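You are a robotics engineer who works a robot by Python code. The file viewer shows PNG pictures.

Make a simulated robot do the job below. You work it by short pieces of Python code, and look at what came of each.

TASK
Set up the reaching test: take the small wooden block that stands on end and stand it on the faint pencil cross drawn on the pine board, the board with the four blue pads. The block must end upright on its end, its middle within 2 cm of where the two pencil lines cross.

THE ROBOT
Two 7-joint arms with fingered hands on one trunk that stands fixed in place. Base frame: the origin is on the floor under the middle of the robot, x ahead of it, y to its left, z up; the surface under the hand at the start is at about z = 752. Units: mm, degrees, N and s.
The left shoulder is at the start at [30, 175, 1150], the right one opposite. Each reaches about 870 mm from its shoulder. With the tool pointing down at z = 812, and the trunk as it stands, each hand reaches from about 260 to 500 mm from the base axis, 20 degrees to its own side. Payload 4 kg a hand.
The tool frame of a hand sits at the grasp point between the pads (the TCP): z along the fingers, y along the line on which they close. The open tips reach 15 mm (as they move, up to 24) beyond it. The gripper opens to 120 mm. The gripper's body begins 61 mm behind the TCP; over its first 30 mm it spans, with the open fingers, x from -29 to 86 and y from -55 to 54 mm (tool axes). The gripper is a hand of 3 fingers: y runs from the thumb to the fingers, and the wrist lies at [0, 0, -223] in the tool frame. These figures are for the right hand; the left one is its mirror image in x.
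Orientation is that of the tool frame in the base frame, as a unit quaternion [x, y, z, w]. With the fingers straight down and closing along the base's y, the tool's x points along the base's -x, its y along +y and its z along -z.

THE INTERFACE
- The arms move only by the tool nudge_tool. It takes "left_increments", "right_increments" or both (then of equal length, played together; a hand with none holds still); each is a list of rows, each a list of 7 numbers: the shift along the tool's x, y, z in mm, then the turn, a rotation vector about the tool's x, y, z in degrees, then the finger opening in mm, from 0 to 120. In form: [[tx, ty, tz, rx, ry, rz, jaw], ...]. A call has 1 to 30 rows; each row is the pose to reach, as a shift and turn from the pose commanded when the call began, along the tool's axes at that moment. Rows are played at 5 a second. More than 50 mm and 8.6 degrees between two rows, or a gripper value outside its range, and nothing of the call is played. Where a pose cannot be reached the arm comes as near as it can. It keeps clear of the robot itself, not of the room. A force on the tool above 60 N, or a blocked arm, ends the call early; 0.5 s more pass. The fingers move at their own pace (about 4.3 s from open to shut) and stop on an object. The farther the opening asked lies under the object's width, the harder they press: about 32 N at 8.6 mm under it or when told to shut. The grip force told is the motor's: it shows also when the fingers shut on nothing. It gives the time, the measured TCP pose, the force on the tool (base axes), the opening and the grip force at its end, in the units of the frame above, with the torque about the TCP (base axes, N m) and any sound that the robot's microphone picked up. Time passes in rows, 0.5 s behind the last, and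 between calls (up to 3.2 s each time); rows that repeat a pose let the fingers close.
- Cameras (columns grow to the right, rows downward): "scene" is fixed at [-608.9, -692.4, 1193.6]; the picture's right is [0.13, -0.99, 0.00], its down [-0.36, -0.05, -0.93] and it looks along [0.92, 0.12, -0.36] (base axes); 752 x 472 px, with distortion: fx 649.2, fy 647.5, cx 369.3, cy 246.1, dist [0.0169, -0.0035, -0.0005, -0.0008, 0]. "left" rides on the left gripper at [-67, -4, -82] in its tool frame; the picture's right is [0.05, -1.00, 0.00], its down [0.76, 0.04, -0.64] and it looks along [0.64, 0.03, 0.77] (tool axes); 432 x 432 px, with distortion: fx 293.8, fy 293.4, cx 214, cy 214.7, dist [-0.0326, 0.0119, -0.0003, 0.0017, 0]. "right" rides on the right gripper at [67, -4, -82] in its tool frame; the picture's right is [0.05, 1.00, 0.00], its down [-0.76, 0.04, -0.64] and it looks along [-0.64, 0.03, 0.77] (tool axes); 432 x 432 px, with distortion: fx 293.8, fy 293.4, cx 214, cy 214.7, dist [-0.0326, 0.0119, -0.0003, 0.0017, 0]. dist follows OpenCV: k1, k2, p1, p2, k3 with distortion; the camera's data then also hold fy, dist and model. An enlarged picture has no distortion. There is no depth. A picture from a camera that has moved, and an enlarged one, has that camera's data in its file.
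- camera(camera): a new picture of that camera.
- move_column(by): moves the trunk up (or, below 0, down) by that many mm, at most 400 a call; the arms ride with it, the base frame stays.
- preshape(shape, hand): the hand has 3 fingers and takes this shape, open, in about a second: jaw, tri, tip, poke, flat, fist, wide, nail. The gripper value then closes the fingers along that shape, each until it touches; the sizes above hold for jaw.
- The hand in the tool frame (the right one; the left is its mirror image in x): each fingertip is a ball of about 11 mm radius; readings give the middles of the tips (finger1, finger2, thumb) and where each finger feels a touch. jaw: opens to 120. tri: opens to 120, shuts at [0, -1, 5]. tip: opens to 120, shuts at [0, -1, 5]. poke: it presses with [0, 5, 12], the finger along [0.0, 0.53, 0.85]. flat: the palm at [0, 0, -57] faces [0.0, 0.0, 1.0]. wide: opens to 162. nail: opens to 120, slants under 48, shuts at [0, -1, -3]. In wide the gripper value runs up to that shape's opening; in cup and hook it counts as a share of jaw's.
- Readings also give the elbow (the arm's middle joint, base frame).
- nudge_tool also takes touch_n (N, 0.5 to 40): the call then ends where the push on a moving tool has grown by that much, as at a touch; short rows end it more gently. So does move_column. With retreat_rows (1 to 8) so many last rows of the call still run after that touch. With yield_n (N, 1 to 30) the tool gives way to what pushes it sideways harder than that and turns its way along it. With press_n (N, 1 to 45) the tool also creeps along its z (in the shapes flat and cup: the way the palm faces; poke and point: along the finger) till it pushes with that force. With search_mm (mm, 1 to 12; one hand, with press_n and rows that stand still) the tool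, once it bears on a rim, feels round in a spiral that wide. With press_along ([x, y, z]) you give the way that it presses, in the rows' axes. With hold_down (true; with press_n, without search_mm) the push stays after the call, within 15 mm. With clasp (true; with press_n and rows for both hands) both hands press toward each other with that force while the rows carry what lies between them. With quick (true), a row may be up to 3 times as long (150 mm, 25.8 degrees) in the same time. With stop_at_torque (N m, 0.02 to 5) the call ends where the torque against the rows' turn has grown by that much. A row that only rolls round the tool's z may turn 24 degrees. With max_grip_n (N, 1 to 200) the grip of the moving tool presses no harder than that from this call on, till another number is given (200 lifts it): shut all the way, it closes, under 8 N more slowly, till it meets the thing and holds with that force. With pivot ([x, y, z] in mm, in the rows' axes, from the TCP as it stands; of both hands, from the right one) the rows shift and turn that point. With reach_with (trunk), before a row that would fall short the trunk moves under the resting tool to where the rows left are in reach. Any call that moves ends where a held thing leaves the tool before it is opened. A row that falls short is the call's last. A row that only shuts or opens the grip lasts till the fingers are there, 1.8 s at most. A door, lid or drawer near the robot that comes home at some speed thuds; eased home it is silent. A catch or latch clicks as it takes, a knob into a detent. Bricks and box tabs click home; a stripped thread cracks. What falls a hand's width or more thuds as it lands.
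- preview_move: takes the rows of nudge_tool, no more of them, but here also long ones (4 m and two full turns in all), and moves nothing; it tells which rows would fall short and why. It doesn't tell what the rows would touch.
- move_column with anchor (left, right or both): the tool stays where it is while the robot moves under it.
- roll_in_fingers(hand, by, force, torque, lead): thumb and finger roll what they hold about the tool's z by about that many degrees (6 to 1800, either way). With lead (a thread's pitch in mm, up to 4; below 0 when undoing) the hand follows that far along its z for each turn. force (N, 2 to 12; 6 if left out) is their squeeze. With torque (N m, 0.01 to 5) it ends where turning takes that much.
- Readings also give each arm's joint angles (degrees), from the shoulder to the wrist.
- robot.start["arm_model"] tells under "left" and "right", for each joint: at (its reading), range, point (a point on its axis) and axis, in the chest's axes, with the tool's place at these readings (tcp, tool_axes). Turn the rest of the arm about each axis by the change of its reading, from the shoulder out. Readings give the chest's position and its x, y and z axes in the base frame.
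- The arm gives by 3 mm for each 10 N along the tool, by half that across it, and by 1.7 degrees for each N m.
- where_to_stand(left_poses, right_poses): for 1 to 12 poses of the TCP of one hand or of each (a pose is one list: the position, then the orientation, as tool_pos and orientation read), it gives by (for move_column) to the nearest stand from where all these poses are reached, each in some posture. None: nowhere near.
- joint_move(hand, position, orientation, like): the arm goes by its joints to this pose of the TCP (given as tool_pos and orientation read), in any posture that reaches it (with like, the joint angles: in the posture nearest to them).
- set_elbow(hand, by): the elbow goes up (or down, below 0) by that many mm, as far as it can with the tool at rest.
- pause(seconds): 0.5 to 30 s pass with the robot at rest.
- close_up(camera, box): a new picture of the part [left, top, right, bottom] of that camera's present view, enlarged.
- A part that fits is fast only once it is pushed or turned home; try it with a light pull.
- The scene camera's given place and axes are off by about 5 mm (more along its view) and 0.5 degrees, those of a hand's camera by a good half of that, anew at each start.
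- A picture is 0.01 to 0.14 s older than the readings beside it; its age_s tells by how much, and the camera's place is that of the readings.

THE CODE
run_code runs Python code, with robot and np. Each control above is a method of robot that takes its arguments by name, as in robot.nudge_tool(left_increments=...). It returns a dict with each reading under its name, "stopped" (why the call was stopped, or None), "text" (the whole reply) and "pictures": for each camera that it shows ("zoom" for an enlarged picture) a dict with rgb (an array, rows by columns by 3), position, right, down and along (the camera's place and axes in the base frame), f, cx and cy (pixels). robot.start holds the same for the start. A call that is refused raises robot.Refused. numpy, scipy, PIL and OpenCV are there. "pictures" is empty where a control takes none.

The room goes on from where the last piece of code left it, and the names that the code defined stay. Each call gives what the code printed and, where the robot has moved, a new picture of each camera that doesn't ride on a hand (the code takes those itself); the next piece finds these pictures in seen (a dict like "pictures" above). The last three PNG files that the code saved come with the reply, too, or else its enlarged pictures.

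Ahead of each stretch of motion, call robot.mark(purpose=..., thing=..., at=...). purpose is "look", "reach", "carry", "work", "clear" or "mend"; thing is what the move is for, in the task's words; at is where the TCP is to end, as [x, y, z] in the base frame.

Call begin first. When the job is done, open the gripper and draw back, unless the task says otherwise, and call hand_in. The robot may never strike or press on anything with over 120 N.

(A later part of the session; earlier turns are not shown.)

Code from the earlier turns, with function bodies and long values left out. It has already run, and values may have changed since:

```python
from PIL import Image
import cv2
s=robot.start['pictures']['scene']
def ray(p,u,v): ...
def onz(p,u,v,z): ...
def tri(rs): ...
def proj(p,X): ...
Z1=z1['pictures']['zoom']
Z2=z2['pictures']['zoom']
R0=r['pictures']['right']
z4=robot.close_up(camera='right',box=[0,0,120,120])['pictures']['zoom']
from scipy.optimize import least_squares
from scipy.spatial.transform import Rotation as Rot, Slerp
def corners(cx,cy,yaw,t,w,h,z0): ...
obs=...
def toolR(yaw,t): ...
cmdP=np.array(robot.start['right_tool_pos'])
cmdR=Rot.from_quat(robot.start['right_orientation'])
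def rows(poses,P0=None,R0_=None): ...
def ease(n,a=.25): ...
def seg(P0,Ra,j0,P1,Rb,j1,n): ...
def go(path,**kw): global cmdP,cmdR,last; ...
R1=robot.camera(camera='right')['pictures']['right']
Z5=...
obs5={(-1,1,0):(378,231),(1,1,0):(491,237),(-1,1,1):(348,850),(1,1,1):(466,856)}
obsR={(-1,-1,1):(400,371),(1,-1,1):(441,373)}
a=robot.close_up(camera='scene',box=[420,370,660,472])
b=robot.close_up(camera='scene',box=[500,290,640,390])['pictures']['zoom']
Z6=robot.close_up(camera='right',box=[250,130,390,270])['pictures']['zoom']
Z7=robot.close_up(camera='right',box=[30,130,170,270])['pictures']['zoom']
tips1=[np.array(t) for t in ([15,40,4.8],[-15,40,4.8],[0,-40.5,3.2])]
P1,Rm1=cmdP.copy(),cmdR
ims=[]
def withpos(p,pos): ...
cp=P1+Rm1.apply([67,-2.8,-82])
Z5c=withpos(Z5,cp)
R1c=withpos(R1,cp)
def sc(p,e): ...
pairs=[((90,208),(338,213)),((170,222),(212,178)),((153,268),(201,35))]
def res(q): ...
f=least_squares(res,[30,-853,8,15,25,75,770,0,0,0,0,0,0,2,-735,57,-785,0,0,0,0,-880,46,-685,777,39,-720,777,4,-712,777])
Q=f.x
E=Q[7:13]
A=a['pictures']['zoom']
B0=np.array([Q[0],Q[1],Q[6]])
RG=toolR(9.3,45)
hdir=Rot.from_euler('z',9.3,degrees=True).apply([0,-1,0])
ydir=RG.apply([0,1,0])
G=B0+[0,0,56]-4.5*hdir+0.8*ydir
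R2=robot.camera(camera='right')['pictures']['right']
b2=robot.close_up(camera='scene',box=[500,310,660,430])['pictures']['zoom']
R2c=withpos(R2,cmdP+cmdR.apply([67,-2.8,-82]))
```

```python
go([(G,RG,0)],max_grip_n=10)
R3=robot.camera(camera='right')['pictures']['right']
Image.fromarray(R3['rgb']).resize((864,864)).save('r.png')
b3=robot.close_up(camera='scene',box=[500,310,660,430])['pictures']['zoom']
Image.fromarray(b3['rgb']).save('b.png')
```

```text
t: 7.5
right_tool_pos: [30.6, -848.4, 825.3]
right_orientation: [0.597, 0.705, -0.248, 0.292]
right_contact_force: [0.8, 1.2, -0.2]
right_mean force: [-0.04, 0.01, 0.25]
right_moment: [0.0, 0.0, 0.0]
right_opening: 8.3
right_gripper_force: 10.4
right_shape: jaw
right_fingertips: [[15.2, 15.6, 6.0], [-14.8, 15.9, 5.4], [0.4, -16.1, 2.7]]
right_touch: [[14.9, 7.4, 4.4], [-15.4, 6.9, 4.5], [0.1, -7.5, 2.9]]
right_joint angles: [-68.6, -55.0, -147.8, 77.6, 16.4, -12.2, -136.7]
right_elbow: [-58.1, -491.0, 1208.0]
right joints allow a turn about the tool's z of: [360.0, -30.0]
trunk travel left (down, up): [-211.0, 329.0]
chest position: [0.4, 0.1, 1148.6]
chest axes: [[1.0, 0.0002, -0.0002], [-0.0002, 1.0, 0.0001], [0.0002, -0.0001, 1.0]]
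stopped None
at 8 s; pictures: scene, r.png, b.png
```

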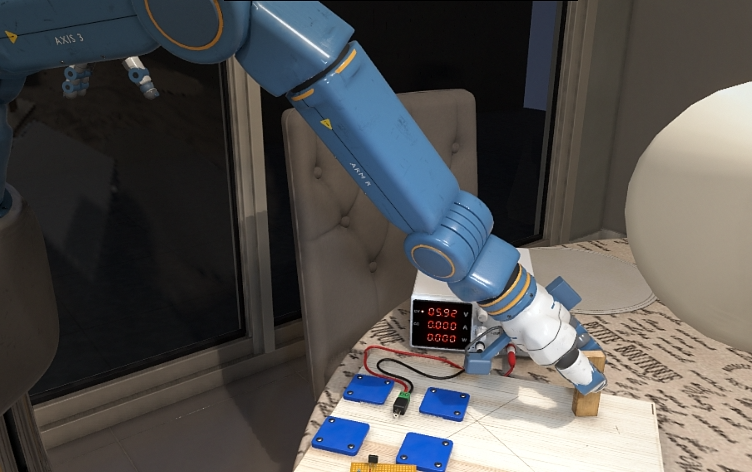

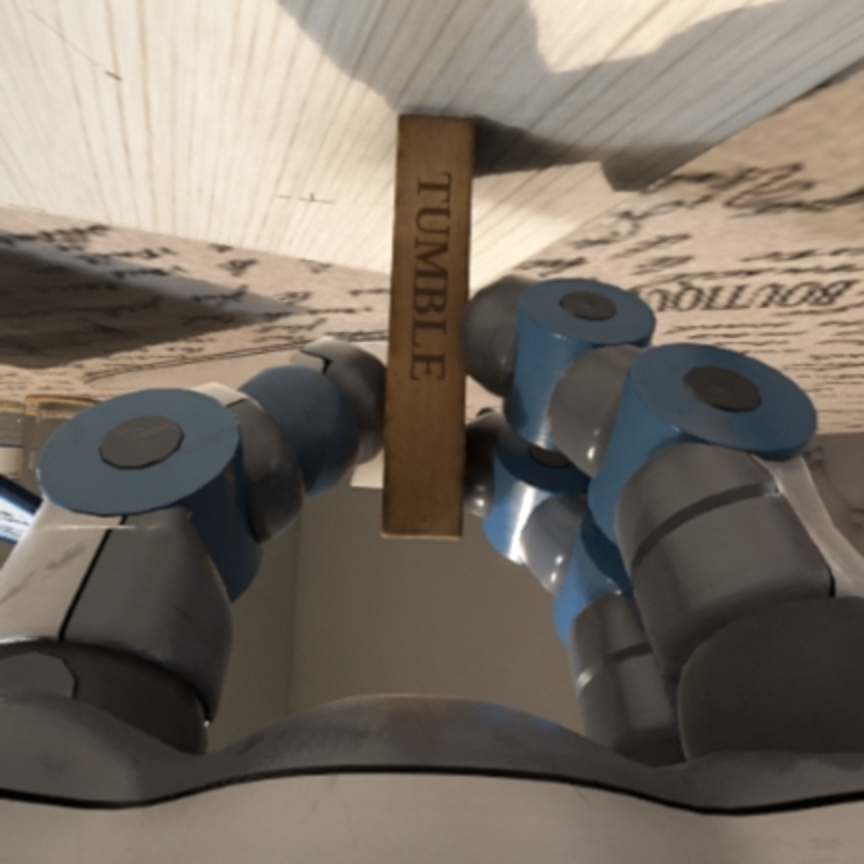

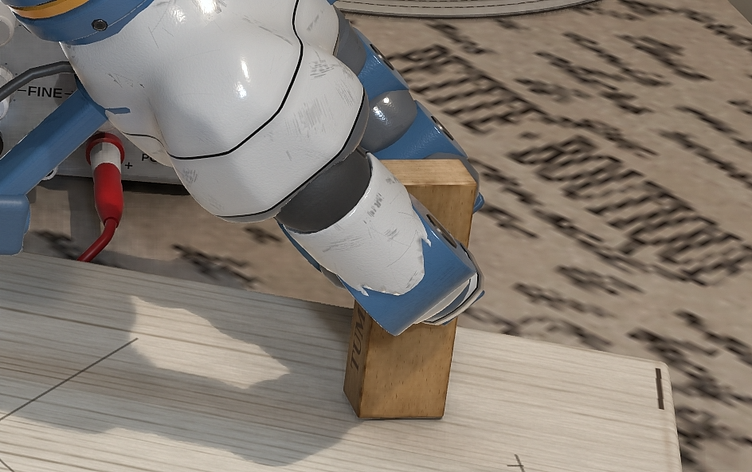

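```python
T=G+np.array([-32.2,113.5,0])
c0,c1,c2,c3=G,G+[0,0,40],T+[0,0,42],T+[0,0,12]
uu=np.linspace(0,1,400)[:,None];cur=(1-uu)**3*c0+3*(1-uu)**2*uu*c1+3*(1-uu)*uu**2*c2+uu**3*c3
L=np.r_[0,np.cumsum(np.linalg.norm(np.diff(cur,axis=0),axis=1))];L/=L[-1]
path=[(np.array([np.interp(u,L,cur[:,i]) for i in range(3)]),RG,0) for u in ease(12,.35)]
pv=robot.preview_move(right_increments=rows(path+[(T,RG,0)]))['text'];print(pv)
if pv.startswith('every row'):
    robot.mark(purpose='carry',thing='small wooden block',at=[float(x) for x in T])
    go(path)
    R4=robot.camera(camera='right')['pictures']['right']
    Image.fromarray(R4['rgb']).resize((864,864)).save('r.png')
    b4=robot.close_up(camera='scene',box=[380,330,560,460])['pictures']['zoom']
    Image.fromarray(b4['rgb']).resize((1504,944),Image.BICUBIC).save('b.png')
```

```text
every row is in reach
right fingertips at the last pose, as now bent (base frame): [[13.0, -725.0, 811.0], [16.0, -745.0, 833.0], [-17.0, -739.0, 824.0]]
t: 10.2
right_tool_pos: [-2.2, -734.2, 838.1]
right_orientation: [0.596, 0.705, -0.248, 0.292]
right_contact_force: [-0.5, -0.1, 0.1]
right_moment: [0.0, -0.05, -0.02]
right_opening: 8.3
right_gripper_force: 10.0
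right_shape: jaw
right_fingertips: [[15.6, 14.6, 5.3], [-14.8, 15.9, 5.4], [0.4, -16.1, 2.7]]
right_touch: [[14.9, 7.2, 5.1], [-15.1, 7.7, 5.2], [0.3, -6.7, 2.7]]
right_joint angles: [-48.1, -50.3, -133.9, 107.9, 3.9, -28.6, -133.8]
right_elbow: [-132.7, -449.4, 1255.9]
right joints allow a turn about the tool's z of: [360.0, -50.0]
trunk travel left (down, up): [-211.0, 329.0]
chest position: [0.3, 0.1, 1149.3]
chest axes: [[1.0, 0.0001, -0.0002], [-0.0001, 1.0, 0.0001], [0.0002, -0.0001, 1.0]]
stopped None
at 10 s; pictures: scene, r.png, b.png
```

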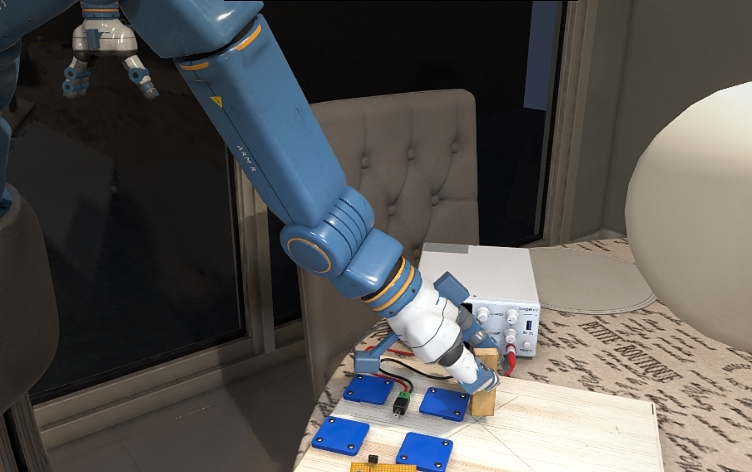

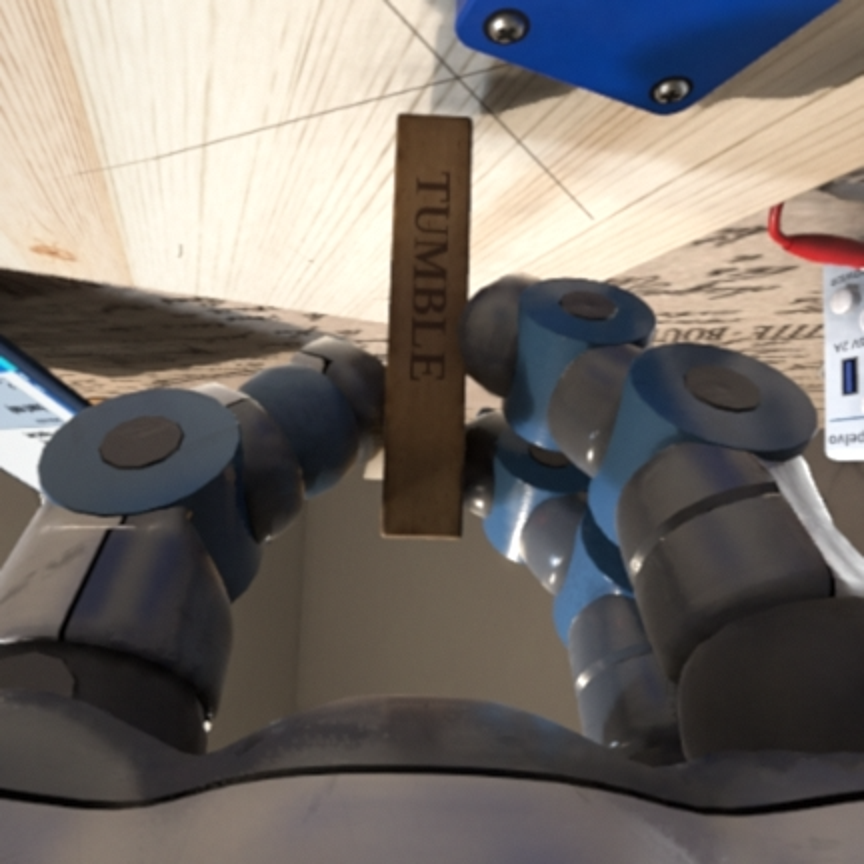

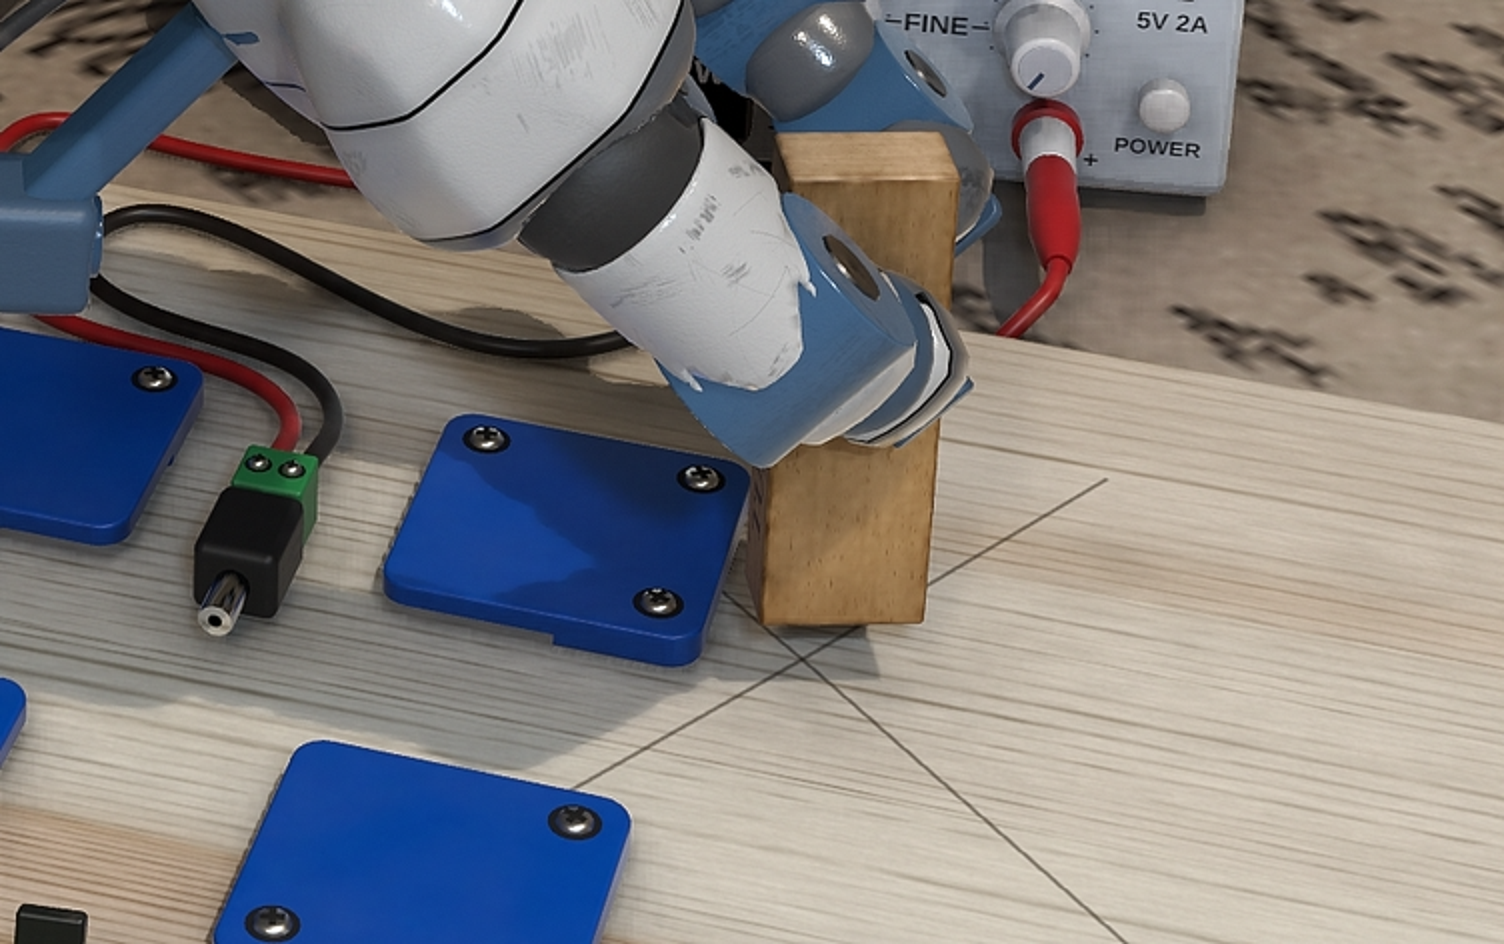

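```python
go([(T+[0,0,h],RG,0) for h in (8.5,5,2.5,1,0,-1,-2)],touch_n=3)
R5=robot.camera(camera='right')['pictures']['right']
Image.fromarray(R5['rgb']).resize((864,864)).save('r.png')
b5=robot.close_up(camera='scene',box=[380,330,560,460])['pictures']['zoom']
Image.fromarray(b5['rgb']).resize((1504,944),Image.BICUBIC).save('b.png')
```

```text
t: 11.8
right_tool_pos: [-1.3, -734.4, 825.3]
right_orientation: [0.597, 0.705, -0.249, 0.292]
right_contact_force: [0.2, 0.4, 0.8]
right_moment: [-0.03, -0.01, 0.01]
right_opening: 7.3
right_gripper_force: 10.0
right_shape: jaw
right_fingertips: [[15.6, 14.6, 5.3], [-15.4, 15.0, 5.4], [-0.4, -15.6, 3.4]]
right_touch: [[14.6, 7.0, 5.2], [-14.3, 6.8, 5.4], [0.2, -7.4, 3.2]]
right_joint angles: [-49.1, -52.5, -134.6, 106.5, 3.2, -29.3, -134.1]
right_elbow: [-131.1, -449.4, 1245.3]
right joints allow a turn about the tool's z of: [360.0, -50.0]
trunk travel left (down, up): [-211.0, 329.0]
chest position: [0.3, 0.2, 1149.3]
chest axes: [[1.0, 0.0001, -0.0002], [-0.0001, 1.0, 0.0], [0.0002, 0.0, 1.0]]
stopped None
at 12 s; pictures: scene, r.png, b.png
```

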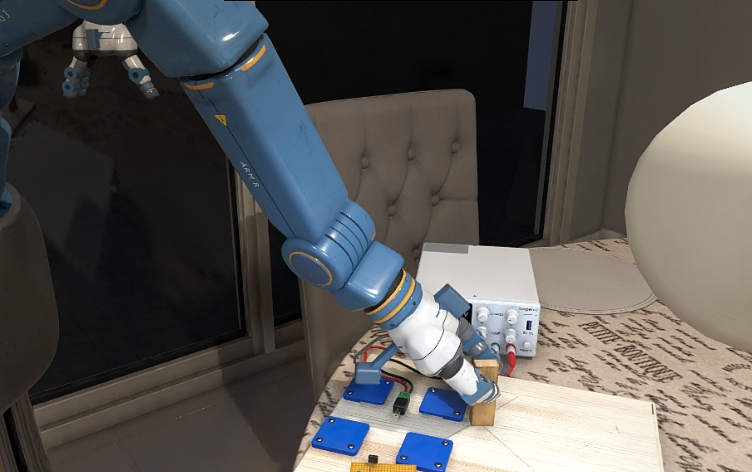

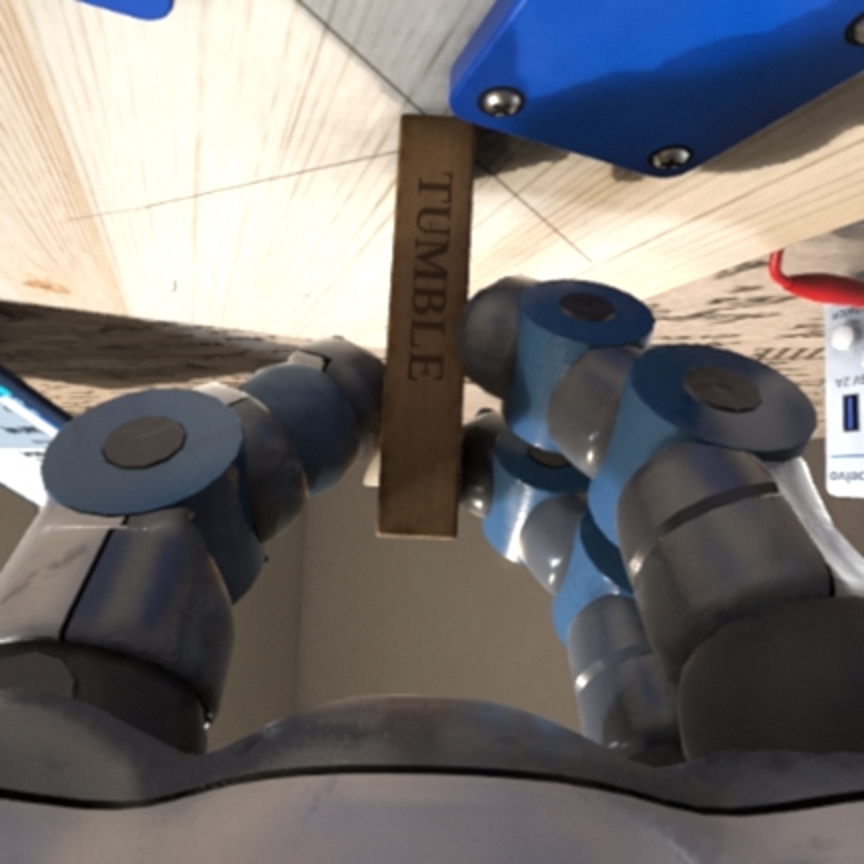

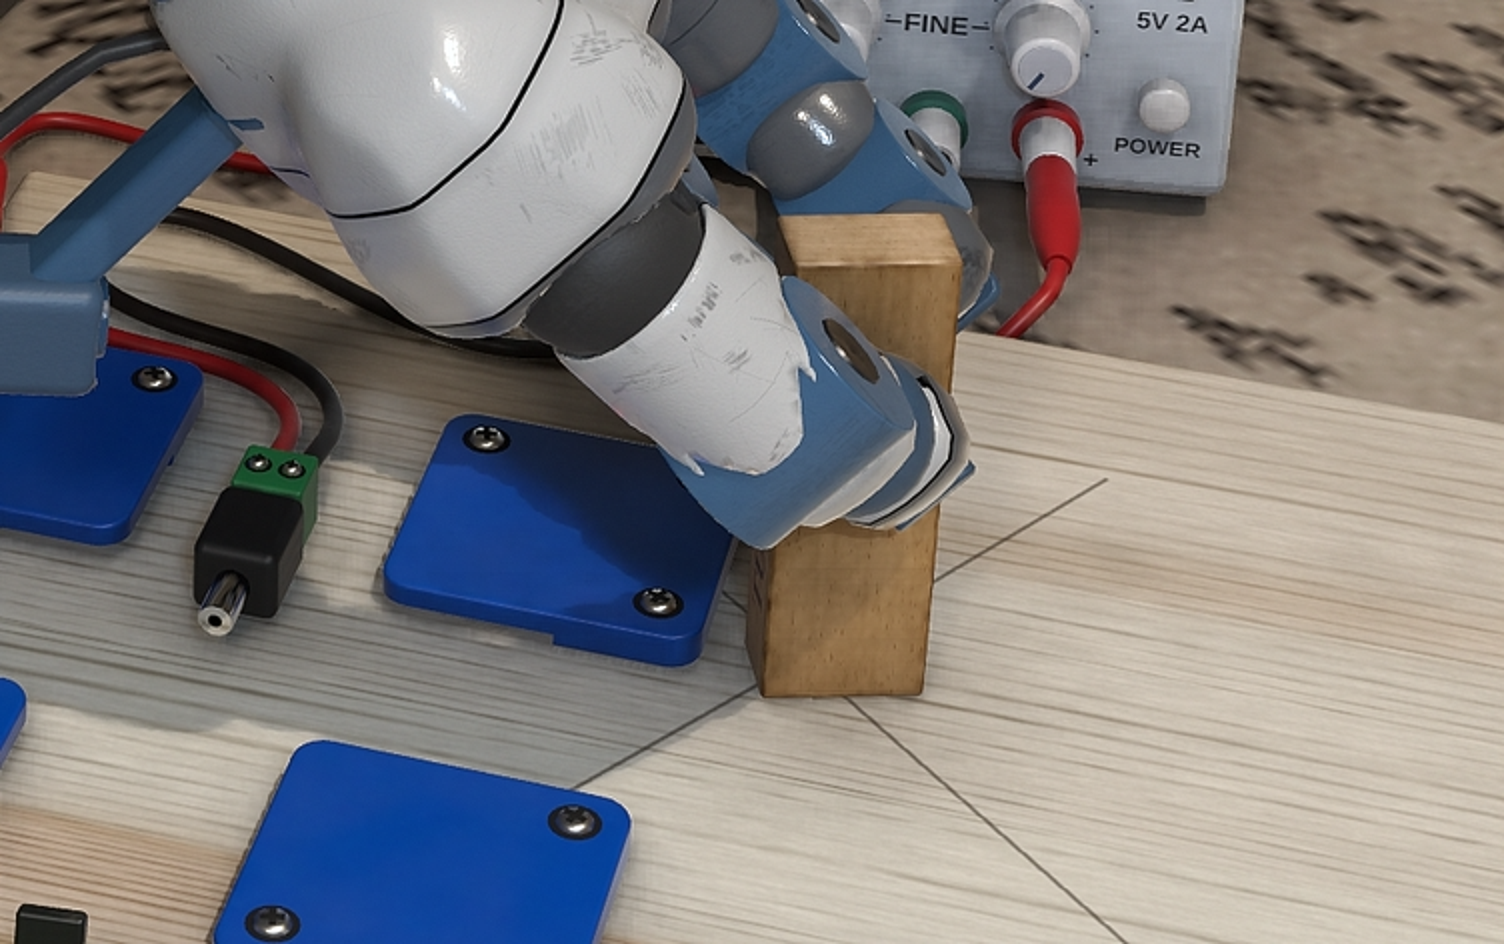

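```python
P0=cmdP.copy();END=P0-RG.apply([0,0,110])+[0,0,55]
path=[(P0,RG,40)]+seg(P0,RG,40,END,RG,70,9)
pv=robot.preview_move(right_increments=rows(path))['text'];print(pv,END)
if pv.startswith('every row'):
    robot.mark(purpose='clear',thing='small wooden block',at=[float(x) for x in END])
    go(path)
    R6=robot.camera(camera='right')['pictures']['right']
    Image.fromarray(R6['rgb']).resize((864,864)).save('r.png')
    b6=robot.close_up(camera='scene',box=[380,330,560,460])['pictures']['zoom']
    Image.fromarray(b6['rgb']).resize((1504,944),Image.BICUBIC).save('b.png')
```

```text
every row is in reach
right fingertips at the last pose, as now bent (base frame): [[-1.0, -648.0, 943.0], [3.0, -669.0, 964.0], [-30.0, -663.0, 954.0]] [ -13.1 -657.4  957. ]
t: 15.2
right_tool_pos: [-12.8, -658.0, 956.4]
right_orientation: [0.597, 0.705, -0.249, 0.291]
right_contact_force: [0.0, -0.2, 0.2]
right_moment: [-0.02, 0.02, -0.01]
right_opening: 69.3
right_gripper_force: 0.1
right_shape: jaw
right_fingertips: [[14.4, 45.1, 5.3], [-15.2, 45.0, 5.0], [0.1, -46.7, 3.8]]
right_joint angles: [-23.6, -29.0, -116.0, 129.9, 0.6, -25.6, -122.8]
right_elbow: [-119.4, -364.8, 1382.0]
right joints allow a turn about the tool's z of: [360.0, -80.0]
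trunk travel left (down, up): [-211.0, 329.0]
chest position: [0.4, 0.2, 1148.8]
chest axes: [[1.0, 0.0, -0.0003], [0.0, 1.0, 0.0], [0.0003, 0.0, 1.0]]
stopped None
at 15 s; pictures: scene, r.png, b.png
```

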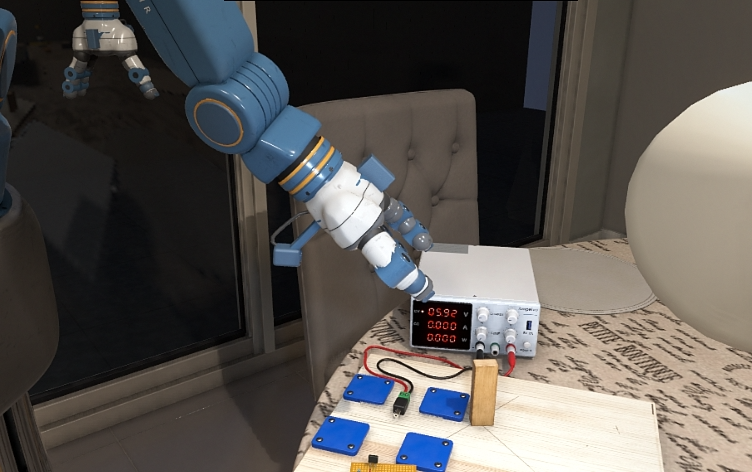

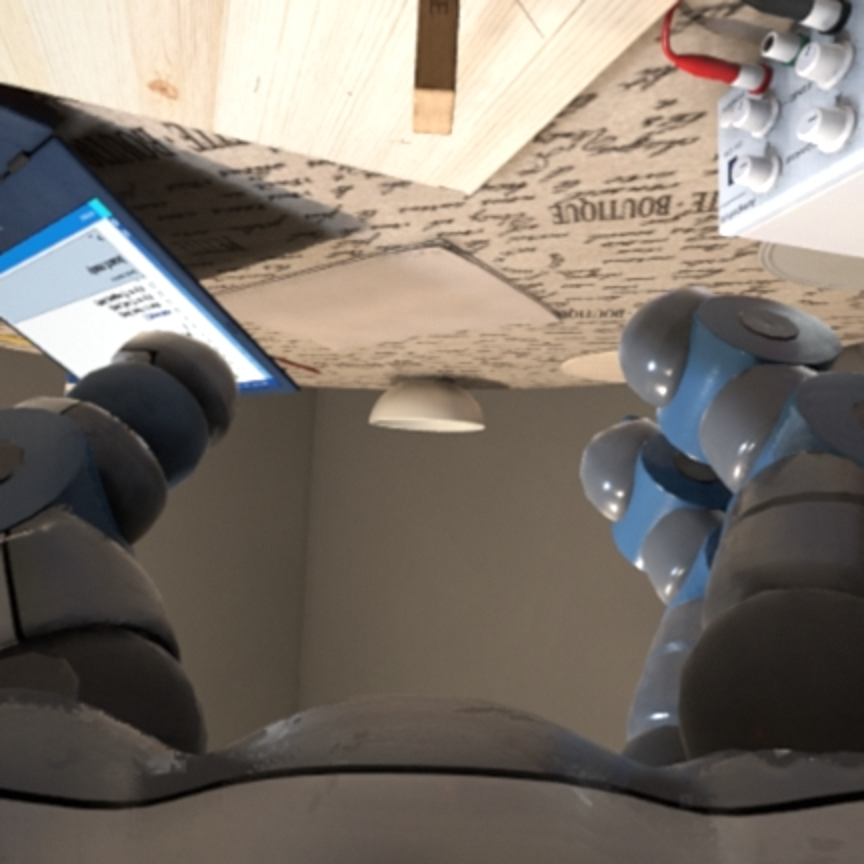

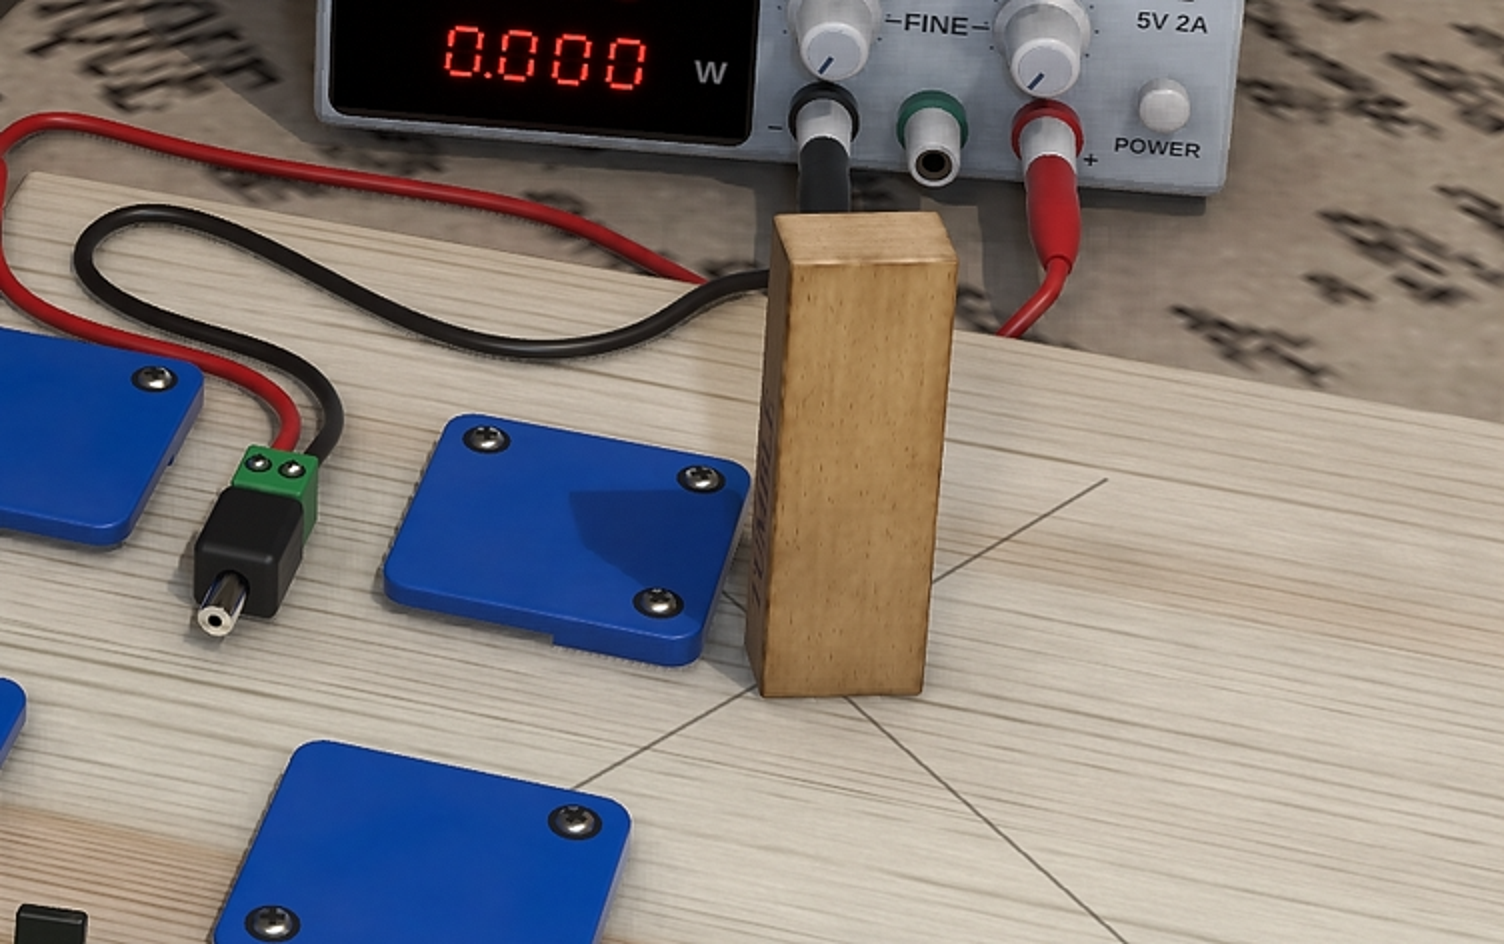

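```python
Bc=sc(b6,E)
o6={(1,1,1):(775,214),(1,-1,1):(938,212),(-1,-1,1):(958,261),(-1,1,1):(790,264),(1,1,0):(745,641),(-1,1,0):(761,697),(-1,-1,0):(922,694)}
g=least_squares(lambda q:np.concatenate([proj(Bc,corners(*q,*Q[3:7])[k])-np.array(v)/2 for k,v in o6.items()]),[0,-738,9])
X=onz(Bc,803/2,659/2,Q[6]);print(g.x,np.abs(g.fun).max(),X,np.linalg.norm(g.x[:2]-X[:2]))
```

```text
[   0.3 -738.1    9.2] 1.0424162725935275 [   2.  -733.8  770.2] 4.680189482866512
at 15 s; pictures: none, as the robot has not moved
```

Request:
hand_in()

```text
Handed in.
```

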